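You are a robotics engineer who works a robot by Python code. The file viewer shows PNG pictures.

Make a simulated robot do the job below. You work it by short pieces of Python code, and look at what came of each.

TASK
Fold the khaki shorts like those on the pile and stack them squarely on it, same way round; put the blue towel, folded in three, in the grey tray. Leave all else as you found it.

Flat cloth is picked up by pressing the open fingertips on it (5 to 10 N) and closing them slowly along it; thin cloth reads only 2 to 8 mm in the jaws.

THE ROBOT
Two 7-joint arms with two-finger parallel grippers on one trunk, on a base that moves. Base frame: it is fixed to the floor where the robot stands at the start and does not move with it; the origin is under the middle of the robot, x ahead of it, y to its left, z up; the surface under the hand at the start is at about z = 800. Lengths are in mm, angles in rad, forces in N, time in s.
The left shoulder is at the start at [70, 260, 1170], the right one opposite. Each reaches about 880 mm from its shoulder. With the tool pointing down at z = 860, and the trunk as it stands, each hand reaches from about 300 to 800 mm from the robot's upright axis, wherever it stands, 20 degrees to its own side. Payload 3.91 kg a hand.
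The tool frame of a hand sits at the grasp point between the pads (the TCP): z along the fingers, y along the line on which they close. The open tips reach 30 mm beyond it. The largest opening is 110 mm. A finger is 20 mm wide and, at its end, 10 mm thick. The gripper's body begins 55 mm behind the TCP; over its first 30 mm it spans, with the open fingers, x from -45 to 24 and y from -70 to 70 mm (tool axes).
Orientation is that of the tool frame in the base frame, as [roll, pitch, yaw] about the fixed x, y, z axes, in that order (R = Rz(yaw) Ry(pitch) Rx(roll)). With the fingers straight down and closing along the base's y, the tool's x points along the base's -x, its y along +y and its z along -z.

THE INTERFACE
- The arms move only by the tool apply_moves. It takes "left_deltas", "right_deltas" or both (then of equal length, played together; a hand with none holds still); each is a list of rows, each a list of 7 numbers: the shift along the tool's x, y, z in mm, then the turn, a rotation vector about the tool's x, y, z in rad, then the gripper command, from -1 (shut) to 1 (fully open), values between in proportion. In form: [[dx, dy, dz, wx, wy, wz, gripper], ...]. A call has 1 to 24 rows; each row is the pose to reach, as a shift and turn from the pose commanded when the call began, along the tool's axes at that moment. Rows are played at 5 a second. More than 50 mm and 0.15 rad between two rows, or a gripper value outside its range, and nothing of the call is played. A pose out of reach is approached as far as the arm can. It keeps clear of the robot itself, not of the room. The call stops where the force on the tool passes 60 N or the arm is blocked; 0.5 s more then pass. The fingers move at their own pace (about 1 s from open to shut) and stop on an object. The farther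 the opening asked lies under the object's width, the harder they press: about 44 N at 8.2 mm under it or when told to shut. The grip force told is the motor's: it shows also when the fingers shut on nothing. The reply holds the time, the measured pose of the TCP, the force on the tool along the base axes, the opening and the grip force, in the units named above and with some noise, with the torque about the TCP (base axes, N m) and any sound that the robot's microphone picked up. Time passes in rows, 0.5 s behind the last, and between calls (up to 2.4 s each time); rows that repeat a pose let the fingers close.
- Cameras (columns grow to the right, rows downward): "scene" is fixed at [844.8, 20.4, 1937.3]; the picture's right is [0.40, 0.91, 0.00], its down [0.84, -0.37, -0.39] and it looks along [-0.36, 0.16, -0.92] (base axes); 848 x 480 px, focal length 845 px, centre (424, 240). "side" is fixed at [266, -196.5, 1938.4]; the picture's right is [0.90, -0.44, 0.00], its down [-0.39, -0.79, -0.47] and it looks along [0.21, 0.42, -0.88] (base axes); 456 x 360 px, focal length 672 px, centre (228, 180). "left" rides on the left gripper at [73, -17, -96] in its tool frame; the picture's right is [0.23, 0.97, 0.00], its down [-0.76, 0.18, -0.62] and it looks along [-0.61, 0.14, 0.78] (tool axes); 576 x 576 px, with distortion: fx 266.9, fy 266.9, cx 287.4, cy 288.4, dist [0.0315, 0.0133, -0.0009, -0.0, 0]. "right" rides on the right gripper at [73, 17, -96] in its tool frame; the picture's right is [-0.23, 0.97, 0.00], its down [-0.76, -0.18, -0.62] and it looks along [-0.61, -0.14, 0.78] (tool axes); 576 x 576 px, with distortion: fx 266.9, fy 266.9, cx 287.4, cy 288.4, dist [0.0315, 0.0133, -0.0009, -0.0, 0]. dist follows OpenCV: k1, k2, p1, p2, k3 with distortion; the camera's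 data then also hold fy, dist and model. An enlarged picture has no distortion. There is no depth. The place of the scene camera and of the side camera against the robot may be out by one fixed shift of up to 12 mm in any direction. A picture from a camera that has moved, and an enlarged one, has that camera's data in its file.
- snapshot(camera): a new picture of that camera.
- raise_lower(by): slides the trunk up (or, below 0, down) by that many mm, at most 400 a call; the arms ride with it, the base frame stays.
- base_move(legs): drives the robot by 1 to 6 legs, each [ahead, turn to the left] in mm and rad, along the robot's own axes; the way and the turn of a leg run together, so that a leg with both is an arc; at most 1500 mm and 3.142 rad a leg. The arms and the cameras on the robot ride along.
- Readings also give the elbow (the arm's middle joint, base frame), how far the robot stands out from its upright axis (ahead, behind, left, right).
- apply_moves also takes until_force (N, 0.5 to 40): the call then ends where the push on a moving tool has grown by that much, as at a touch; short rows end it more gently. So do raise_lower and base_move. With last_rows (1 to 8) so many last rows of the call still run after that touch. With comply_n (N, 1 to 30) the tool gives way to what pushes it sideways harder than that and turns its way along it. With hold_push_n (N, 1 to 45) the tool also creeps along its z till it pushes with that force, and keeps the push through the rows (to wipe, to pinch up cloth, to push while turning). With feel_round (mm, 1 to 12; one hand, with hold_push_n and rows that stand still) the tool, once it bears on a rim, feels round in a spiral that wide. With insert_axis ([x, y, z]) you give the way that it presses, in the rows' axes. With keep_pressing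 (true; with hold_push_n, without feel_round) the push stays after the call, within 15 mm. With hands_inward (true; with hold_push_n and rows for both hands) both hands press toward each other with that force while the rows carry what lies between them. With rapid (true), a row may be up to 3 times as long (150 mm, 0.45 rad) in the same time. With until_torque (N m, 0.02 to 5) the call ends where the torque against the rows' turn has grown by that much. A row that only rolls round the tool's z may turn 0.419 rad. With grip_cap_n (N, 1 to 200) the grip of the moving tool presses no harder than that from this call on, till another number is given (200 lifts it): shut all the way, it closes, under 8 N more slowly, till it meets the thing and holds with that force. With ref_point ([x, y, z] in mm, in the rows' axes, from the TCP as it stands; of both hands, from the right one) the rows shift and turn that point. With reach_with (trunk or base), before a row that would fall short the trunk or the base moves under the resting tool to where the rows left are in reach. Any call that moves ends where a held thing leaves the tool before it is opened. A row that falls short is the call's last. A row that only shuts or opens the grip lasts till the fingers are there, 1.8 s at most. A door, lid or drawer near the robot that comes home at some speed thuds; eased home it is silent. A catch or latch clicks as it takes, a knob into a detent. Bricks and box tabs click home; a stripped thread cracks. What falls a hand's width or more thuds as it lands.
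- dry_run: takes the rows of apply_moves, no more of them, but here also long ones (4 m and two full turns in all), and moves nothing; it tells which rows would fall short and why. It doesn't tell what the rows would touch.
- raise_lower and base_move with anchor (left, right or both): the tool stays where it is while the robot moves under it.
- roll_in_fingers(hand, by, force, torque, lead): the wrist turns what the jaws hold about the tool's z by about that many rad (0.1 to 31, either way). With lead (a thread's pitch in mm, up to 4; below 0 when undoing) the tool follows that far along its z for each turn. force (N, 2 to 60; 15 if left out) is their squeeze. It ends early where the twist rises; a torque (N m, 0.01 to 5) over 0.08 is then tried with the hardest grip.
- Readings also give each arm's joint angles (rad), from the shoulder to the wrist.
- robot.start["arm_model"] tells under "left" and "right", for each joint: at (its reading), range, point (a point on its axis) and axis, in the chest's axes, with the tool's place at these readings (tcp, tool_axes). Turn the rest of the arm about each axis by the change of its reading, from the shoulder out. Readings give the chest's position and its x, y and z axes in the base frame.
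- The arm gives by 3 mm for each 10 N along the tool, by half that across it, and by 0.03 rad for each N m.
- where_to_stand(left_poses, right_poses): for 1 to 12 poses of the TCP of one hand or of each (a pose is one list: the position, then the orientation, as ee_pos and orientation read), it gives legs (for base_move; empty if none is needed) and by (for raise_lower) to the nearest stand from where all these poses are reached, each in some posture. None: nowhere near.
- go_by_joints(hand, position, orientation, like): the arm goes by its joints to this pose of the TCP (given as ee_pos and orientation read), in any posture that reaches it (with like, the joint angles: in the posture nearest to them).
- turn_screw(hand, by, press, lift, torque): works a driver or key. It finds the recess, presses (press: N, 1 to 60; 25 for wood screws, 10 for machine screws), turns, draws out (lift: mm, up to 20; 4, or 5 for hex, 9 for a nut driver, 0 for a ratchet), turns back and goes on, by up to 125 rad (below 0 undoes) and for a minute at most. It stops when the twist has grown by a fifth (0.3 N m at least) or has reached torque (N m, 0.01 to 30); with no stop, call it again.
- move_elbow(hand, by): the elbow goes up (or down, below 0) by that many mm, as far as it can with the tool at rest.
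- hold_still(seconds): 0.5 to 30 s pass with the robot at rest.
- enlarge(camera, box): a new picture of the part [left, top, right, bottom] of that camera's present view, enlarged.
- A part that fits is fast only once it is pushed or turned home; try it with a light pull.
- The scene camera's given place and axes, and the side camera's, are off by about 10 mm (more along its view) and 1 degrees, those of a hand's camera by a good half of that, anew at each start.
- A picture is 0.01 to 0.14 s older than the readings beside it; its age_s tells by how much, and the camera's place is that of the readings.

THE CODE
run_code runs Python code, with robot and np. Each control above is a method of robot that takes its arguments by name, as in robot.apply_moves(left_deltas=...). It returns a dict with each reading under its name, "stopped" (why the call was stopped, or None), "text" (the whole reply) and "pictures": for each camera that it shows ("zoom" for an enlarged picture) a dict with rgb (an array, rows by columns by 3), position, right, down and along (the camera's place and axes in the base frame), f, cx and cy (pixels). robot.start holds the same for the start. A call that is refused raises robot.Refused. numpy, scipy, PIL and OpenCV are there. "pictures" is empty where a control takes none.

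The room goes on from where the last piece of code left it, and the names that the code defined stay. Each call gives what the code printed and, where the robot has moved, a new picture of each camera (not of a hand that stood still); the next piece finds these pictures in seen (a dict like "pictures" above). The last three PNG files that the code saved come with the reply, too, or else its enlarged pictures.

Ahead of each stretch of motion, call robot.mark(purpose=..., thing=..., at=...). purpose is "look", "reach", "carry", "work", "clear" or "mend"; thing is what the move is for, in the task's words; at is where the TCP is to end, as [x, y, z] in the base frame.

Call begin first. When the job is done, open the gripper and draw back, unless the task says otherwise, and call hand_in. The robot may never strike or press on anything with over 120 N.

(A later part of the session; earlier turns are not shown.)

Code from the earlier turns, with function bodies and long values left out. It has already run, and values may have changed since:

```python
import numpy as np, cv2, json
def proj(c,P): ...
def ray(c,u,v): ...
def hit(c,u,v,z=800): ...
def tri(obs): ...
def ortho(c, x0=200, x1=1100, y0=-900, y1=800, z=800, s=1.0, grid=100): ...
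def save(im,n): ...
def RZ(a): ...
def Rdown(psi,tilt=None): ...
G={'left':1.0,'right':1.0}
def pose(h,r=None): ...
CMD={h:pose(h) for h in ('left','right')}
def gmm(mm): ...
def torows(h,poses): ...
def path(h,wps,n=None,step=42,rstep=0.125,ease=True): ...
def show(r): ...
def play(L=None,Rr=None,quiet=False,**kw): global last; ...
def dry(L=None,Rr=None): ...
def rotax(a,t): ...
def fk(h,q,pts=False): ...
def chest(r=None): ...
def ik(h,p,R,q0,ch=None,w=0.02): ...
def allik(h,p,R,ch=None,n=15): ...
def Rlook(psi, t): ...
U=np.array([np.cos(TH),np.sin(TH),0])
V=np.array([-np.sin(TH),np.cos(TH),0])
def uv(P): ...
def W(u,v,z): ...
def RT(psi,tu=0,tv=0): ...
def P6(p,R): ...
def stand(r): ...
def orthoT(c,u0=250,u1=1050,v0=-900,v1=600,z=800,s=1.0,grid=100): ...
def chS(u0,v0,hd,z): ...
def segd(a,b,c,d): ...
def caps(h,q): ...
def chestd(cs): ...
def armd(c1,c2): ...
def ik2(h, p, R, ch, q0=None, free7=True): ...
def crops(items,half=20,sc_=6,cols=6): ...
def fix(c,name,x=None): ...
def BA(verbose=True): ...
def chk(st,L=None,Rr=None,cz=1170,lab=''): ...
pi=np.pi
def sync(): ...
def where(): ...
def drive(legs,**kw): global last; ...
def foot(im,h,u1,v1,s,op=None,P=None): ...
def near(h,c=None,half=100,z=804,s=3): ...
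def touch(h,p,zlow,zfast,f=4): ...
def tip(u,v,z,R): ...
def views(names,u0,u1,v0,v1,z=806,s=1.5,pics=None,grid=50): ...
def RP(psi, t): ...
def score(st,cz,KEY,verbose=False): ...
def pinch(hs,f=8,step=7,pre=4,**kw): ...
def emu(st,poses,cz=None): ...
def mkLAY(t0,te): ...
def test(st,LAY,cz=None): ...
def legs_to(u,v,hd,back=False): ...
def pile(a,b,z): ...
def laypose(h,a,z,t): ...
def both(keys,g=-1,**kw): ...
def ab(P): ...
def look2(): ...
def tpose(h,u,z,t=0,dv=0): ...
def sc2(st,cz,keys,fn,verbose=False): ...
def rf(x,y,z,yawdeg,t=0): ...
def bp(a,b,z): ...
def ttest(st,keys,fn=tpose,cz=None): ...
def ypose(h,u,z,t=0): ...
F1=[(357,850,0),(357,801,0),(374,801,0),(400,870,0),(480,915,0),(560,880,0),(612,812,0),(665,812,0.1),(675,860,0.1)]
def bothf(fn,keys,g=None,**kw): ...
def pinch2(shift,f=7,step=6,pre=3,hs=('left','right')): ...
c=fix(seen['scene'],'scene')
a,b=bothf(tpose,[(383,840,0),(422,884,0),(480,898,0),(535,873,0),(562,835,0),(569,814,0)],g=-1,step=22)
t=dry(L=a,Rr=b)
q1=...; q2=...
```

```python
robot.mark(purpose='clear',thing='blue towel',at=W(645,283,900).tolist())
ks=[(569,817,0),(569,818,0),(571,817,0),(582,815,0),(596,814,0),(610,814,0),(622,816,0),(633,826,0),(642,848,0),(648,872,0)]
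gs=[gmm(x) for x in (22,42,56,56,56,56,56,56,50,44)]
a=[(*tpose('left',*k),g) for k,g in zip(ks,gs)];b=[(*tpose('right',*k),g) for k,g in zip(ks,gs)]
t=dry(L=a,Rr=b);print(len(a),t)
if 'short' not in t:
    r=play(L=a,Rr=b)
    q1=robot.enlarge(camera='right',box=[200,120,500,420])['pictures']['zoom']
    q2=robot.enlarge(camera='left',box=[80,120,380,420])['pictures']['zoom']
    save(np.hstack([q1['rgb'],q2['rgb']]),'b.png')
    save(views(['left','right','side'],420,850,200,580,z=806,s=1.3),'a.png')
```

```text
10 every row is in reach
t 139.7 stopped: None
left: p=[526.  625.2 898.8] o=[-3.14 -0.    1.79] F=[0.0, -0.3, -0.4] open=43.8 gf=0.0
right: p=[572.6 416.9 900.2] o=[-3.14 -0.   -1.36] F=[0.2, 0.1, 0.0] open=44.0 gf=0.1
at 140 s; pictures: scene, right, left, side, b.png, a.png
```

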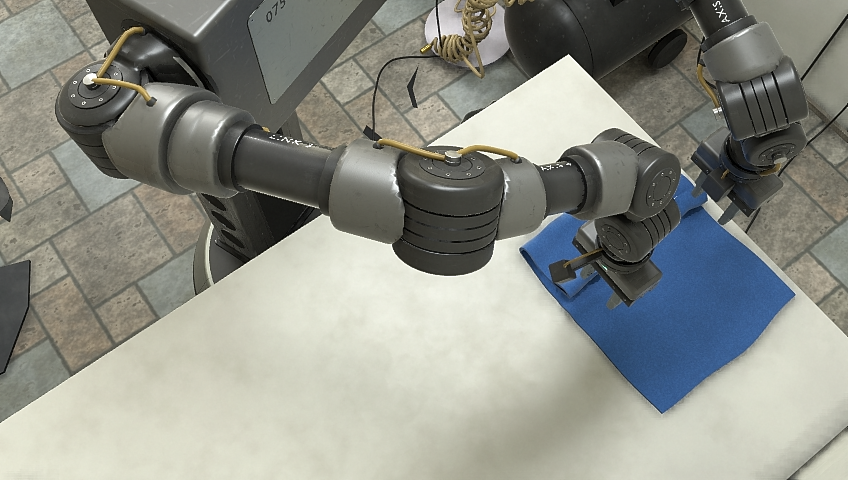

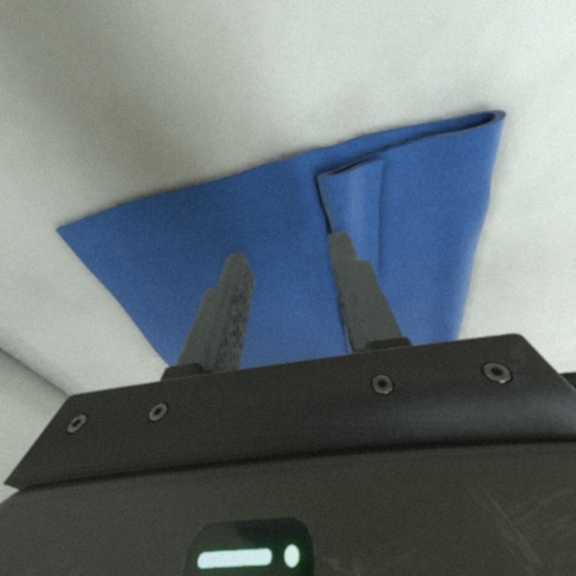

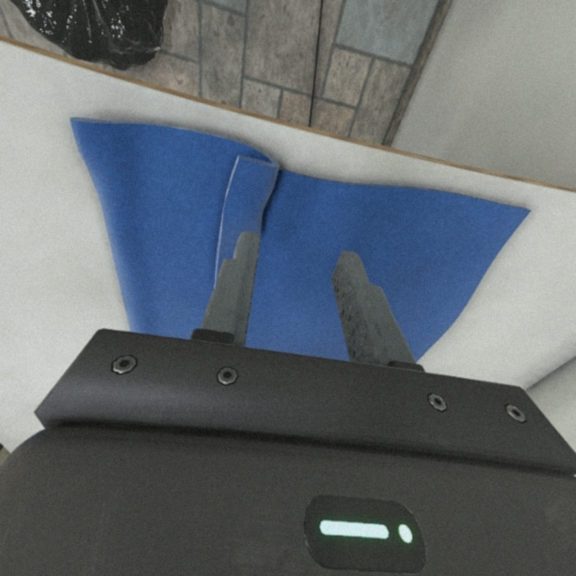

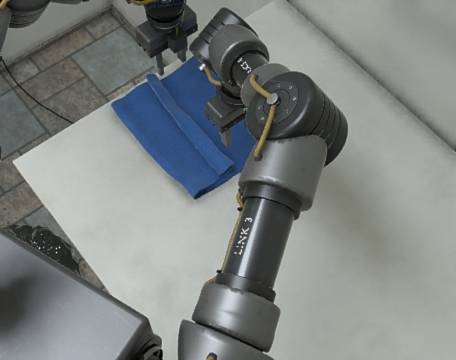

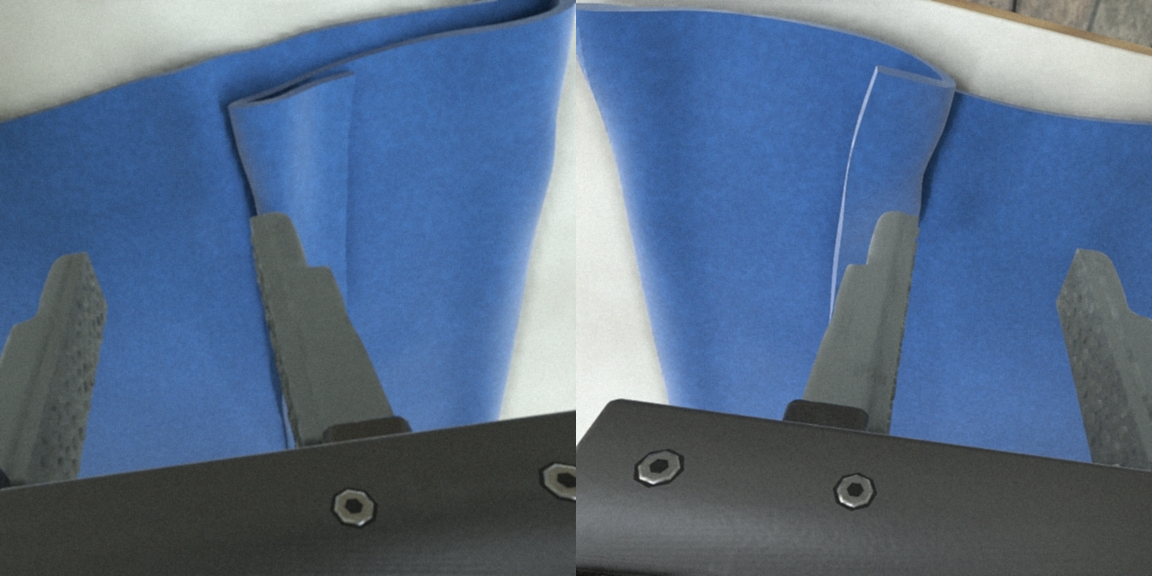

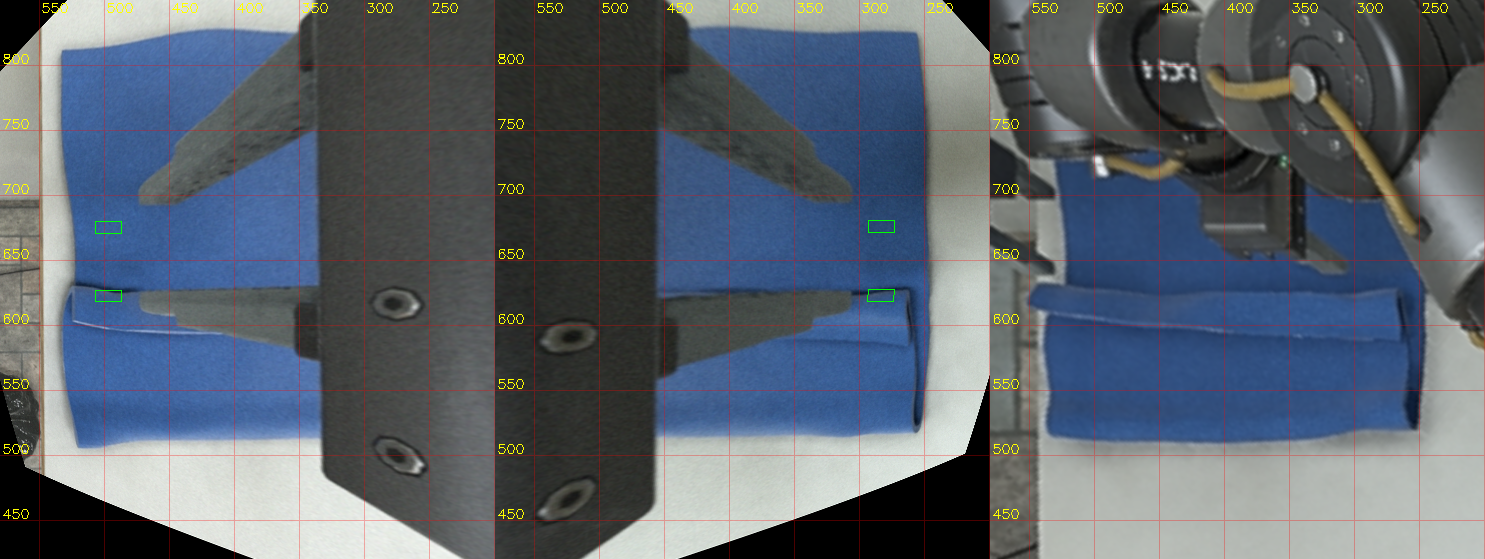

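```python
robot.mark(purpose='mend',thing='blue towel',at=W(660,295,840).tolist())
TV={'left':488,'right':293}
OP=84
a,b=bothf(tpose,[(622,845,0),(613,822,0),(613,812,0)],g=gmm(OP),step=16)
t=dry(L=a+[(*tpose('left',668,810),0)],Rr=b+[(*tpose('right',668,810),0)]);print(len(a),t)
if 'short' not in t:
    r=play(L=a,Rr=b)
    q1=robot.enlarge(camera='right',box=[230,130,430,330])['pictures']['zoom']
    q2=robot.enlarge(camera='left',box=[150,130,350,330])['pictures']['zoom']
    save(np.hstack([q1['rgb'],q2['rgb']]),'b.png')
    save(np.hstack([near(h,robot.snapshot(camera=h)['pictures'][h],z=811,half=80) for h in('left','right')]),'a.png')
```

```text
6 every row is in reach
t 141.6 stopped: None
left: p=[494.  609.  839.5] o=[-3.13 -0.    1.79] F=[0.3, 0.0, 0.4] open=83.8 gf=0.0
right: p=[536.8 418.4 840.7] o=[-3.14 -0.   -1.36] F=[0.3, -0.1, 0.4] open=84.2 gf=0.0
at 142 s; pictures: scene, right, left, side, b.png, a.png
```

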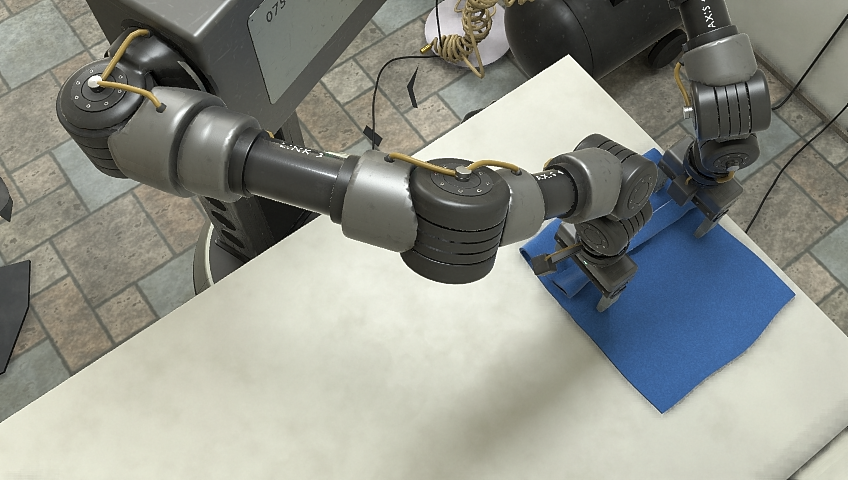

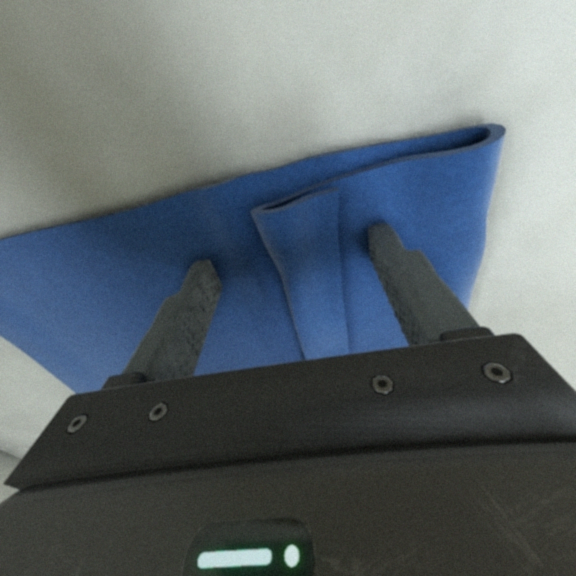

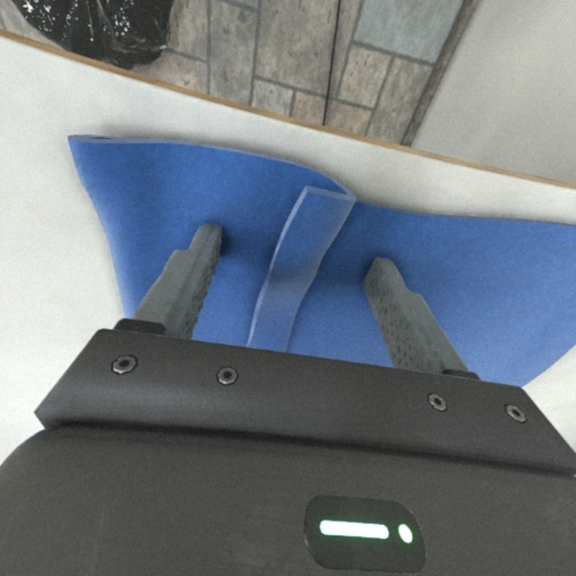

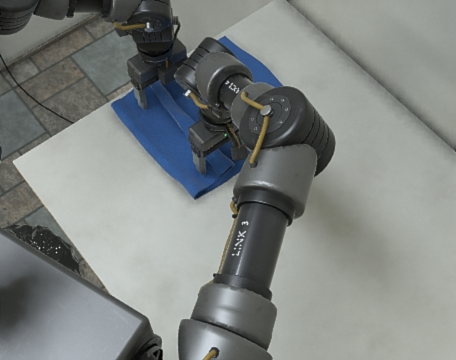

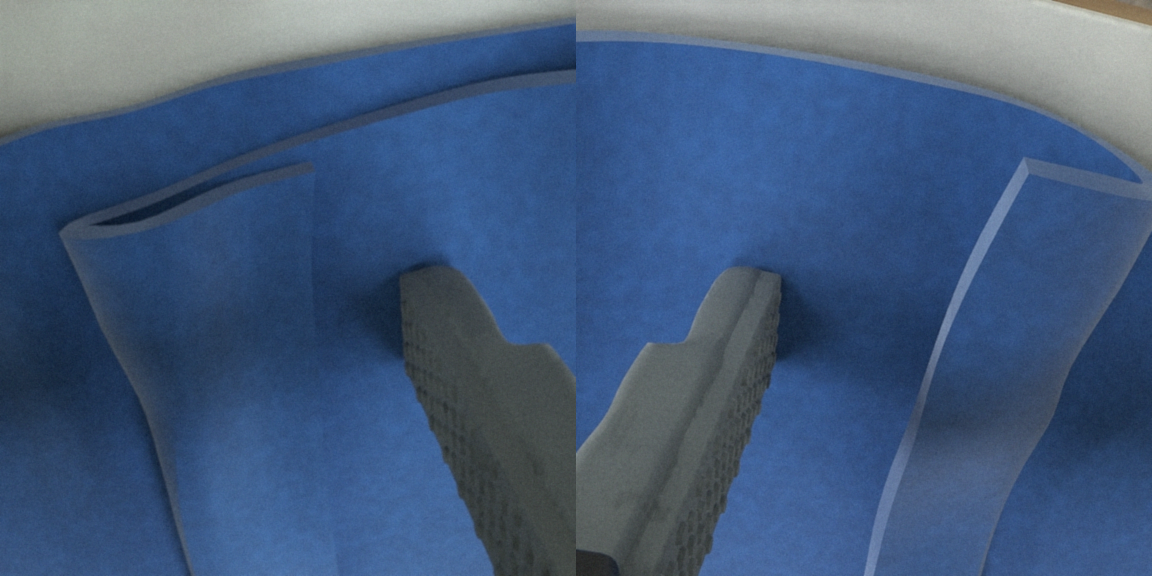

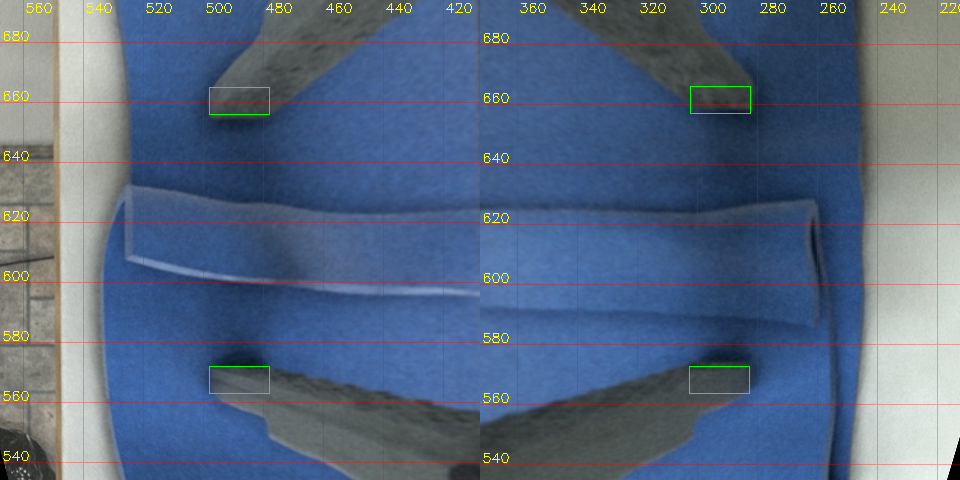

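```python
a=[(*tpose('left',u,812),gmm(OP)) for u in np.arange(619,656,6)];b=[(*tpose('right',u,811),gmm(OP)) for u in np.arange(619,656,6)]
r=play(L=a,Rr=b)
q1=robot.enlarge(camera='right',box=[230,130,430,330])['pictures']['zoom']
q2=robot.enlarge(camera='left',box=[150,130,350,330])['pictures']['zoom']
save(np.hstack([q1['rgb'],q2['rgb']]),'b.png')
save(views(['left','right','side'],420,850,200,580,z=808,s=1.3),'a.png')
```

```text
t 144.1 stopped: None
left: p=[535.4 618.  838.6] o=[-3.13 -0.    1.79] F=[-0.4, -0.6, 1.3] open=84.0 gf=0.0
right: p=[577.6 427.8 839.6] o=[-3.14 -0.   -1.36] F=[0.0, -0.2, 0.6] open=84.2 gf=0.0
at 144 s; pictures: scene, right, left, side, b.png, a.png
```

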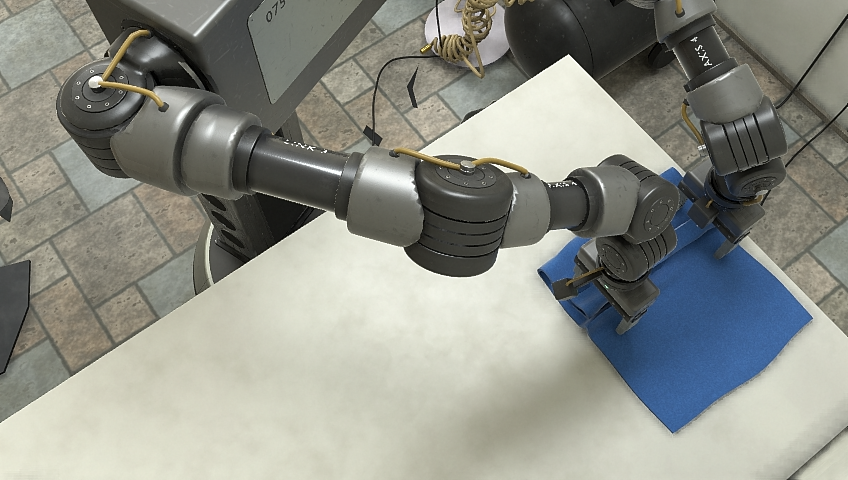

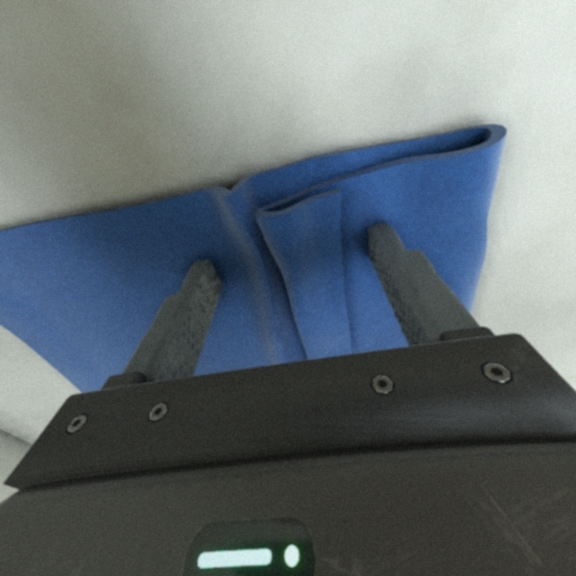

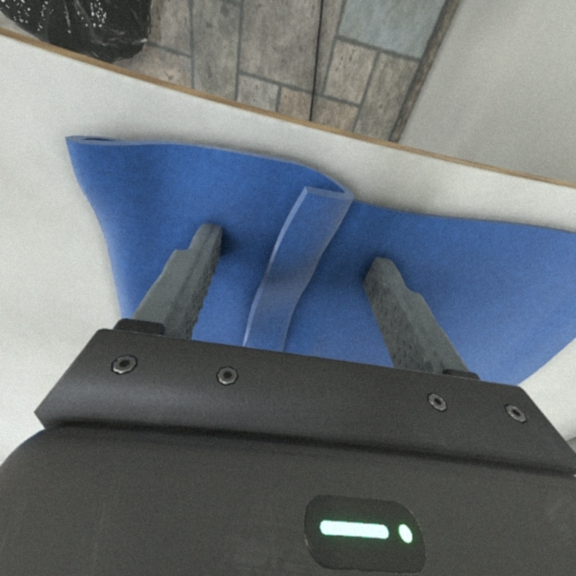

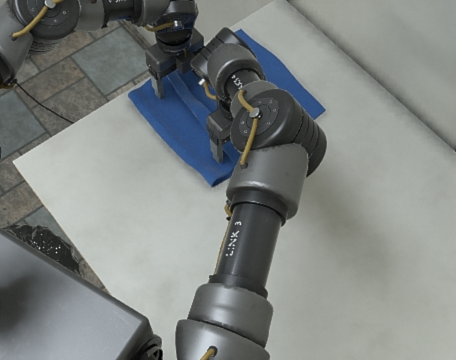

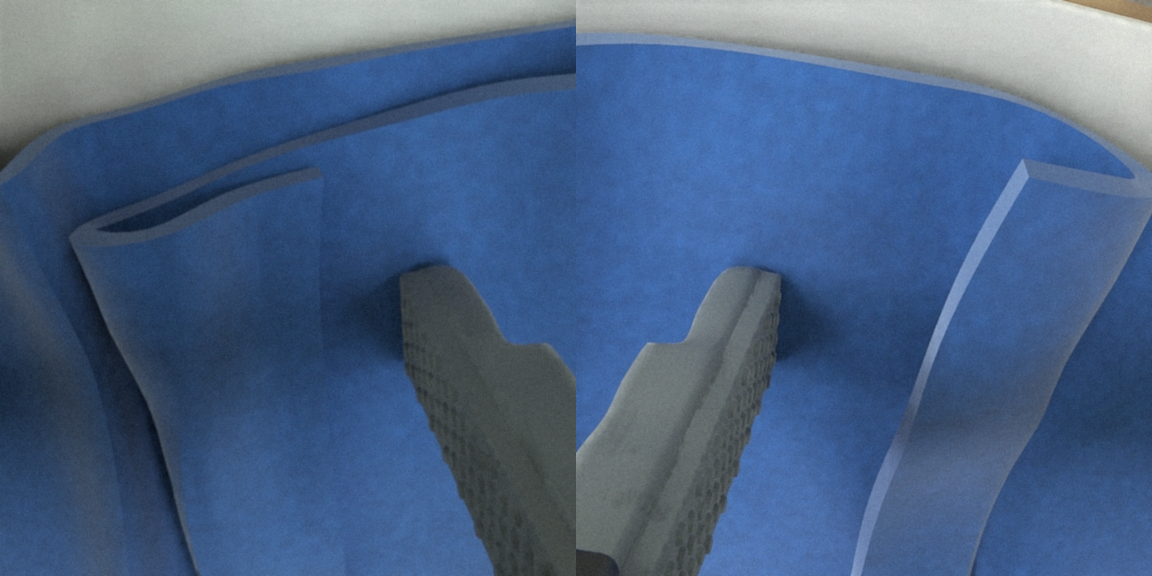

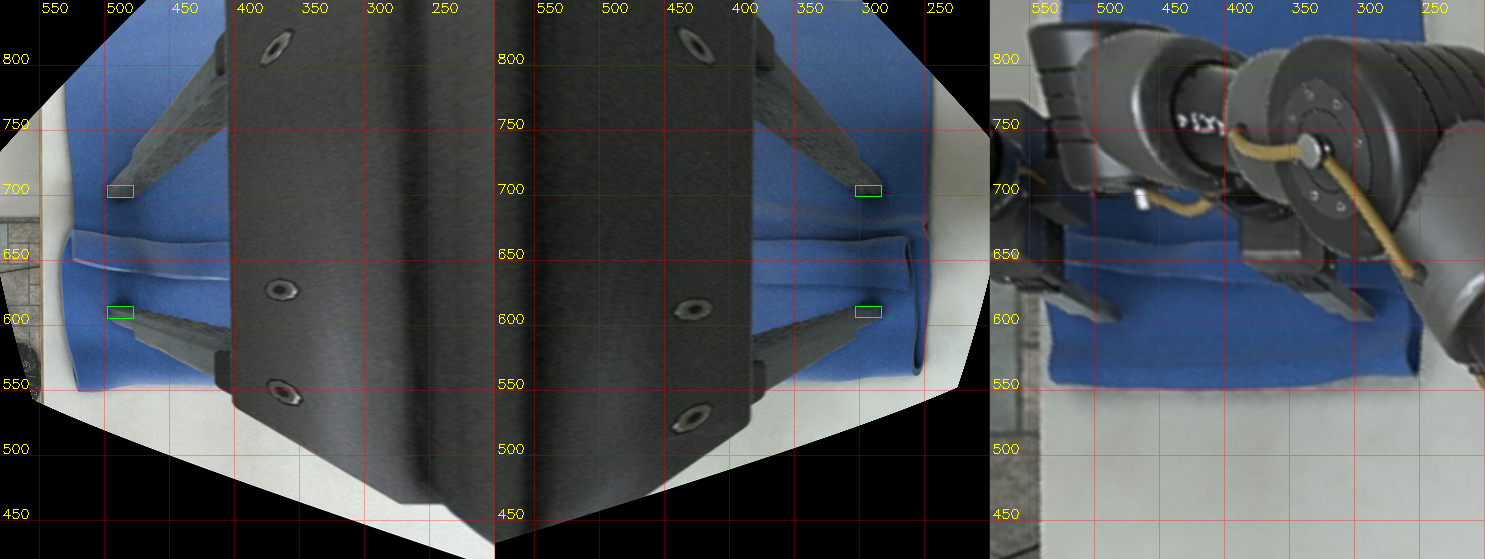

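```python
TV={'left':476,'right':304}
def spread(h,uN,zN,w,dl):
    """near fingertip's contact at (uN,zN); far finger dl higher"""
    t=np.arcsin(dl/(w+6));R=RT(1.5*pi if h=='left' else 0.5*pi,t);d=w/2+6
    return W(uN+d*np.cos(t),TV[h],zN+d*np.sin(t))-R[:,2]*30,R,gmm(w)
UN={'left':598,'right':590}
rows={}
for h in('left','right'):
    p,R=CMD[h]
    rows[h]=path(h,[(p+np.array([0,0,16]),R,gmm(84)),spread(h,UN[h],828,30,5.5),spread(h,UN[h],822,20,5.5),spread(h,UN[h],813,20,5.5)],n=10)
t=dry(L=rows['left']+[spread('left',UN['left']-85,808,105,5.5),spread('left',400,808,105,5.5)],Rr=rows['right']+[spread('right',UN['right']-85,808,105,5.5),spread('right',395,808,105,5.5)]);print(t,len(rows['left']),len(rows['right']))
if 'short' not in t:
    robot.mark(purpose='mend',thing='blue towel',at=W(600,304,842).tolist())
    r=play(L=rows['left'],Rr=rows['right'])
    q1=robot.enlarge(camera='right',box=[190,150,390,350])['pictures']['zoom']
    q2=robot.enlarge(camera='left',box=[200,150,400,350])['pictures']['zoom']
    save(np.hstack([q1['rgb'],q2['rgb']]),'b.png')
    save(np.hstack([near(h,robot.snapshot(camera=h)['pictures'][h],z=811,half=80) for h in('left','right')]),'a.png')
```

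```text
every row is in reach 10 10
t 146.7 stopped: None
left: p=[491.2 596.2 842.5] o=[ 2.93 -0.01  1.79] F=[0.3, -0.6, 0.3] open=19.6 gf=0.0
right: p=[520.7 426.  843.7] o=[-2.93 -0.   -1.36] F=[0.2, 0.3, 0.5] open=20.0 gf=0.0
at 147 s; pictures: scene, right, left, side, b.png, a.png
```

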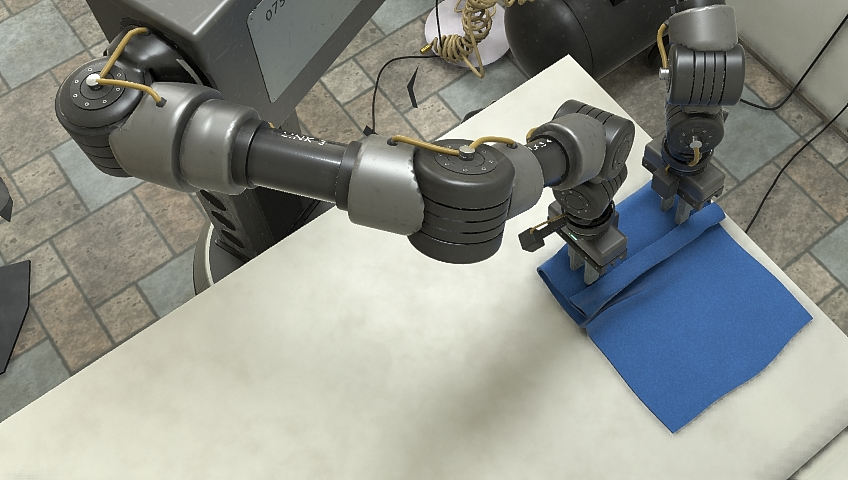

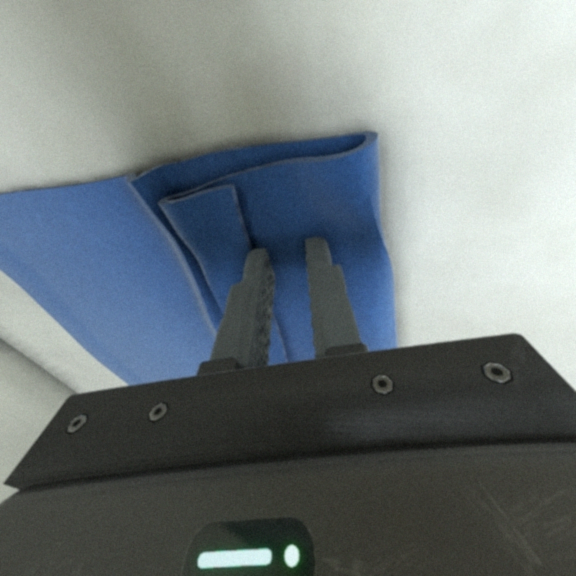

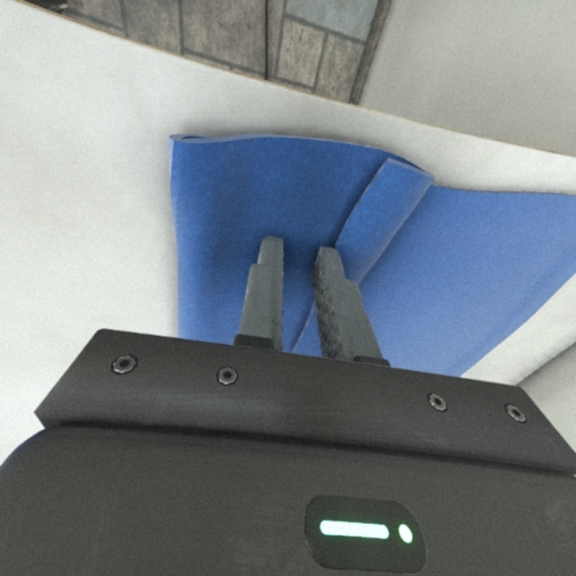

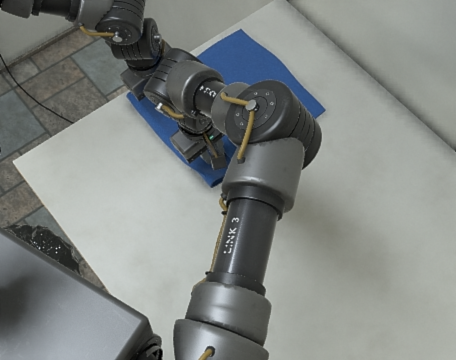

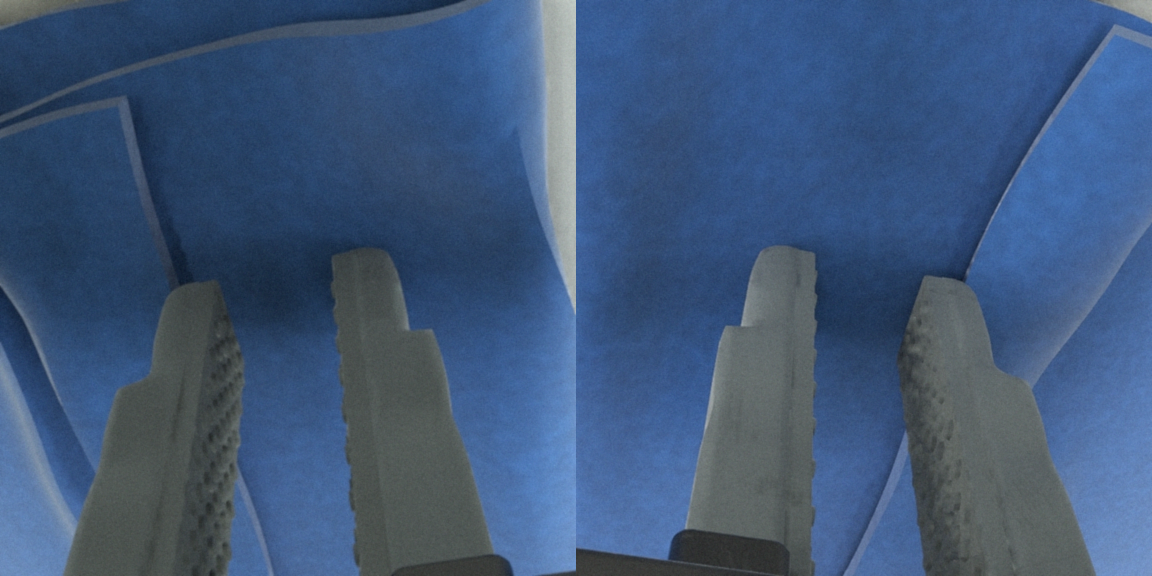

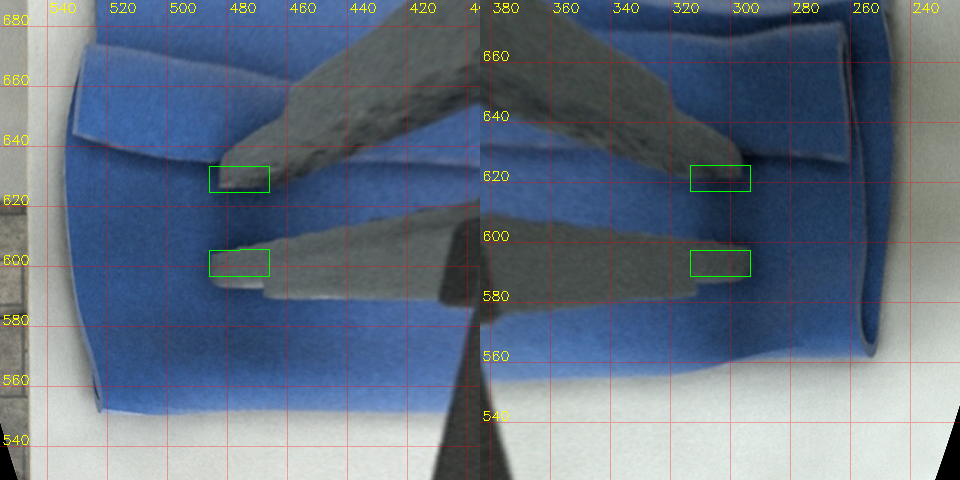

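```python
rows={}
for h in('left','right'):
    ws=np.linspace(20,108,12)
    rows[h]=[spread(h,UN[h],810,20,5.5)]*3+[spread(h,UN[h]-(w-20),810,w,5.3) for w in ws[1:]]+[spread(h,UN[h]-88,810,108,5.3)]
r=play(L=rows['left'],Rr=rows['right'],hold_push_n=7);print(r['left_ft_torque'],r['right_ft_torque'])
q1=robot.enlarge(camera='right',box=[100,120,460,400])['pictures']['zoom']
q2=robot.enlarge(camera='left',box=[120,120,480,400])['pictures']['zoom']
save(np.hstack([q1['rgb'],q2['rgb']]),'b.png')
save(views(['left','right','scene'],420,850,200,580,z=808,s=1.3),'a.png')
```

```text
t 150.1 stopped: None
left: p=[454.5 588.1 838.7] o=[ 3.1  -0.    1.79] F=[2.1, 0.5, 6.6] open=108.0 gf=0.0
right: p=[484.8 417.9 838.3] o=[-3.1  -0.   -1.36] F=[1.9, 0.7, 6.4] open=107.6 gf=0.0
[-0.04, 0.35, 0.0] [-0.07, 0.33, -0.02]
at 150 s; pictures: scene, right, left, side, b.png, a.png
```

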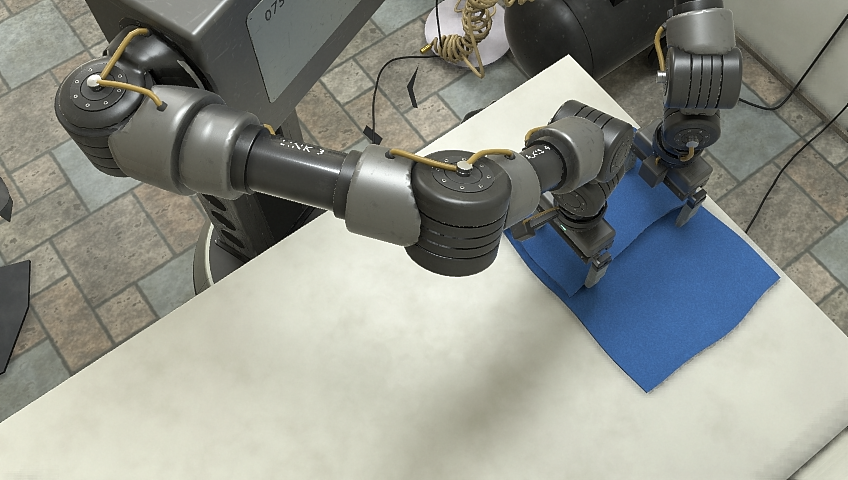

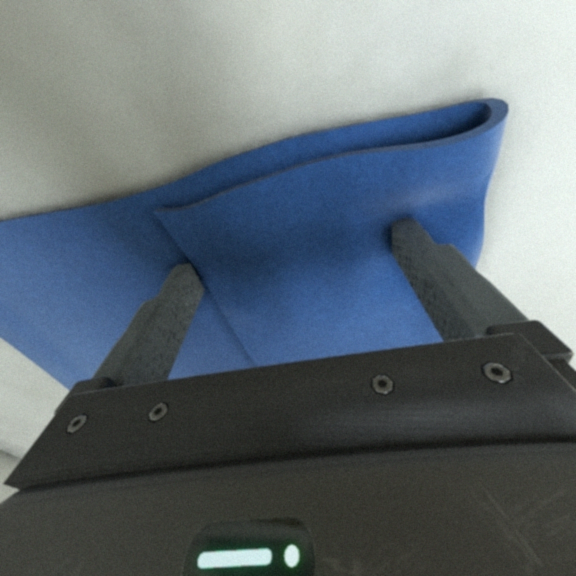

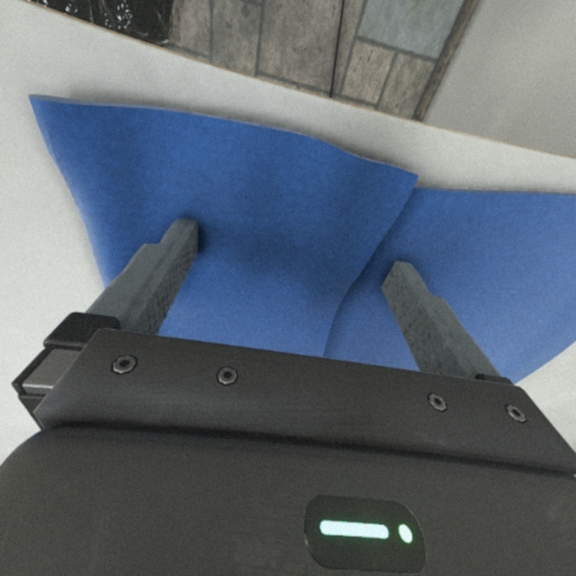

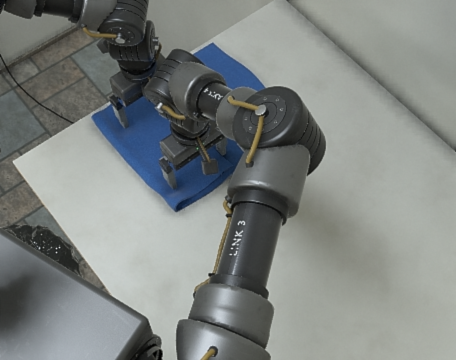

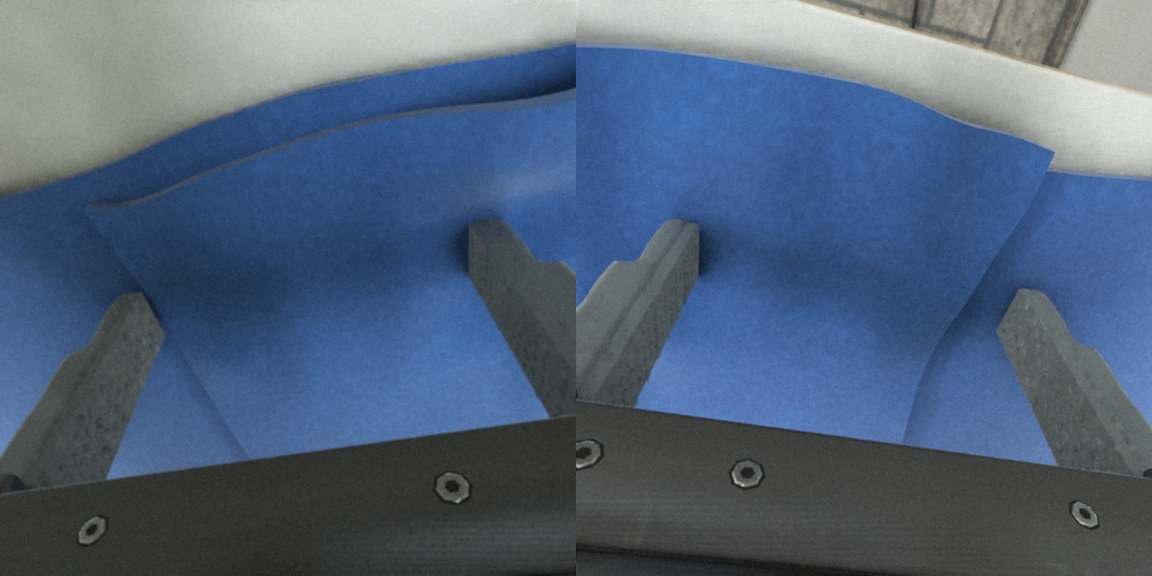

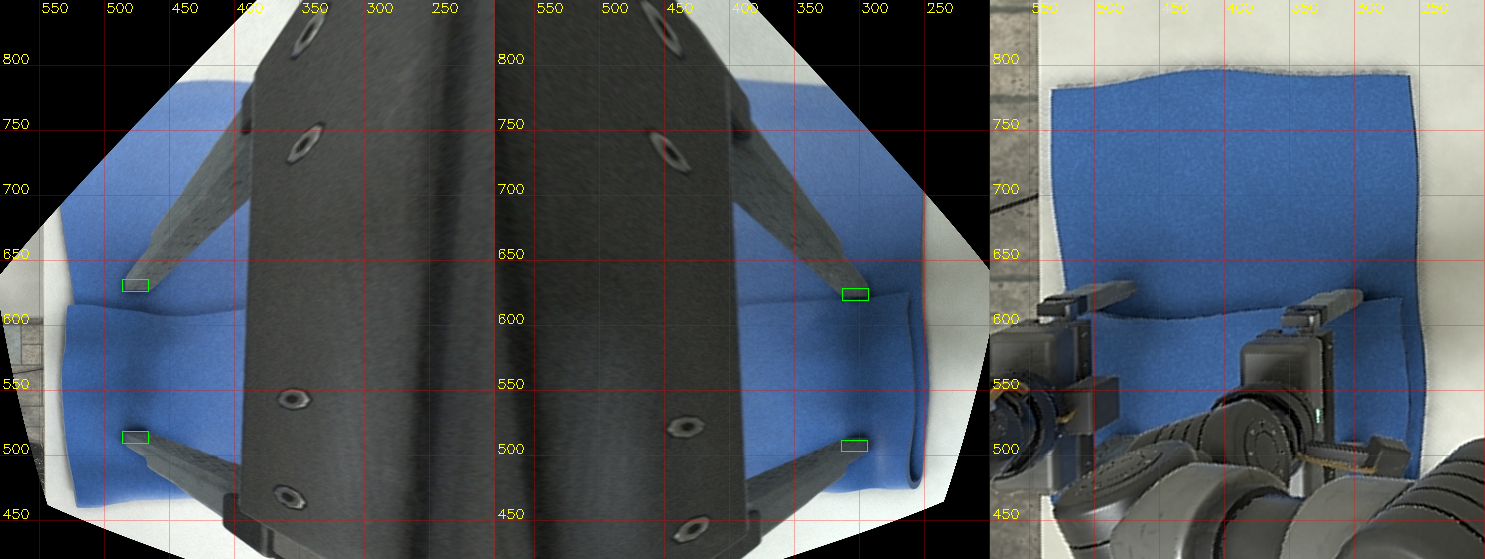

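```python
for du,dv in ((-90,-40),(-110,-40),(-120,-60),(-110,-80),(-130,-60),(-100,-110)):
    def f(h,u,z,t=0):
        R=RT(1.5*pi if h=='left' else 0.5*pi,t);return W(u+du+(0 if h=='left' else 10),{'left':497,'right':288}[h]+dv,z)-R[:,2]*30,R
    K=[(570,850,0),(773,830,-0.12),(773,801,-0.12),(760,801,-0.05),(720,880,0),(625,920,0),(520,880,0),(488,818,0),(470,825,0),(500,810,0)]
    print(du,dv,ttest(where(),K,f))
```

```text
-90 -40 l:2,3
-110 -40 OK
-120 -60 OK
-110 -80 OK
-130 -60 OK
-100 -110 OK
at 150 s; pictures: scene, side
```

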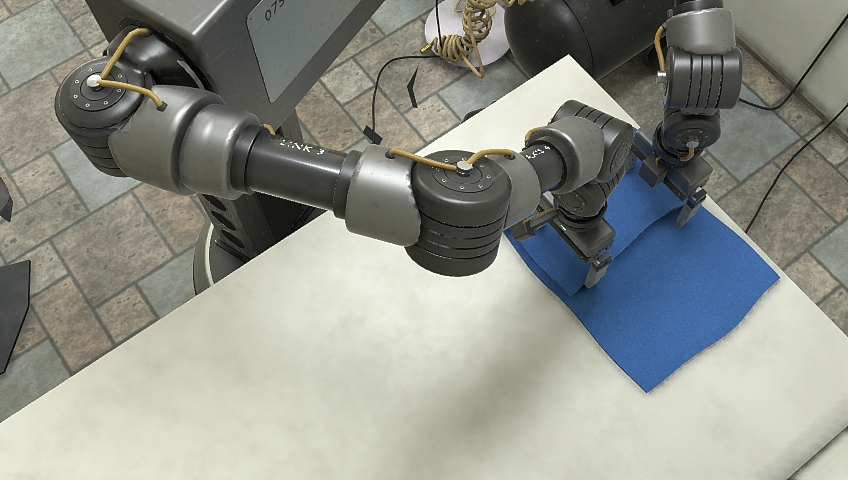

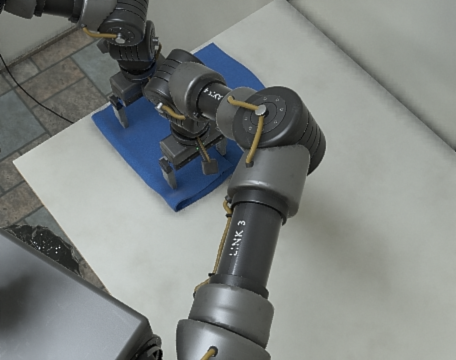

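```python
robot.mark(purpose='work',thing='blue towel',at=W(440,272,839).tolist())
rows={}
for h,d in (('left',-118*U-34*V),('right',-125*U-33*V)):
    p,R=CMD[h]
    rows[h]=path(h,[(p+d,R,G[h])],n=9)
t=dry(L=rows['left'],Rr=rows['right']);print(t)
r=play(L=rows['left'],Rr=rows['right'],hold_push_n=5)
a=views(['scene','side'],300,720,150,560,z=806,s=1.5)
save(a,'a.png')
c=fix(robot.snapshot(camera='scene')['pictures']['scene'],'scene')
```

```text
every row is in reach
t 152.3 stopped: None
left: p=[346.5 529.2 838.4] o=[ 3.11 -0.    1.79] F=[2.0, 0.6, 7.8] open=108.0 gf=0.0
right: p=[370.6 358.9 838. ] o=[-3.1  -0.   -1.36] F=[2.2, 1.3, 8.0] open=107.4 gf=0.1
at 152 s; pictures: scene, right, left, side, a.png
```

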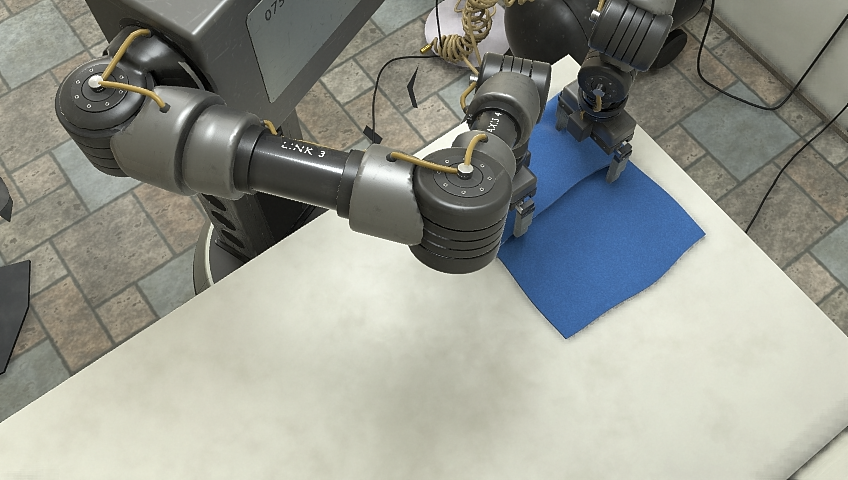

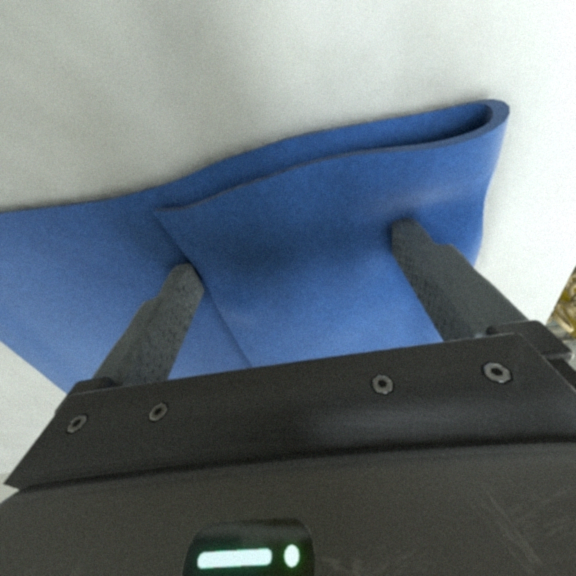

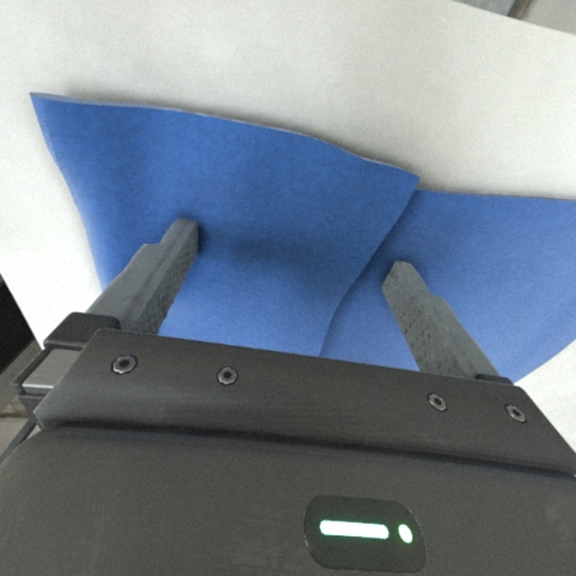

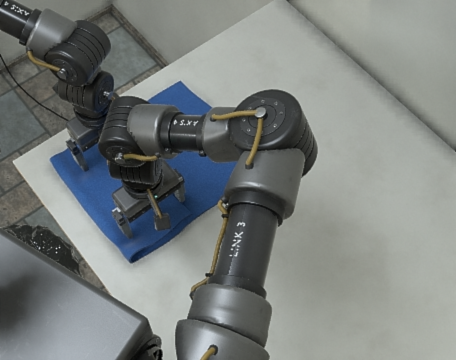

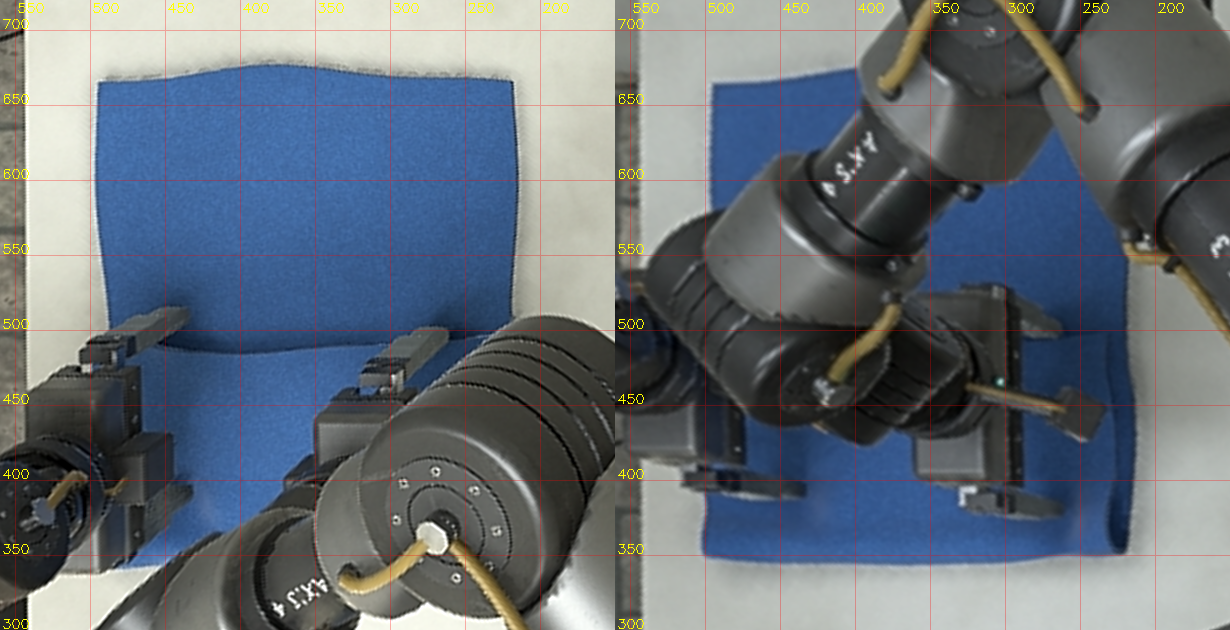

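```python
robot.mark(purpose='reach',thing='blue towel',at=W(657,250,832).tolist())
TV={'left':462,'right':250}
rows={}
for h,ue in (('left',666),('right',668)):
    p,R=CMD[h]
    rows[h]=path(h,[(p+np.array([0,0,22]),R,G[h]),(*tpose(h,560,862,-0.03),gmm(60)),(*tpose(h,ue-14,838,-0.1),gmm(29)),(*tpose(h,ue-11,814,-0.1),gmm(29))],n=11)
t=dry(L=rows['left']+[(*tpose('left',656,801,-0.1),0)],Rr=rows['right']+[(*tpose('right',658,801,-0.1),0)]);print(t)
if 'short' not in t:
    r=play(L=rows['left'],Rr=rows['right']);print(r['left_joint angles'])
    save(np.hstack([near(h,robot.snapshot(camera=h)['pictures'][h],z=803,half=80) for h in('left','right')]),'a.png')
```

```text
every row is in reach
t 155.2 stopped: None
left: p=[541.7 593.4 843.4] o=[-3.05  0.    1.79] F=[-0.5, -0.1, 0.0] open=29.2 gf=0.0
right: p=[588.9 386.3 842.3] o=[ 3.05 -0.   -1.35] F=[0.0, 0.0, 0.4] open=28.6 gf=0.0
[1.569, -0.093, -2.332, 0.571, -1.192, 0.656, 0.403]
at 155 s; pictures: scene, right, left, side, a.png
```

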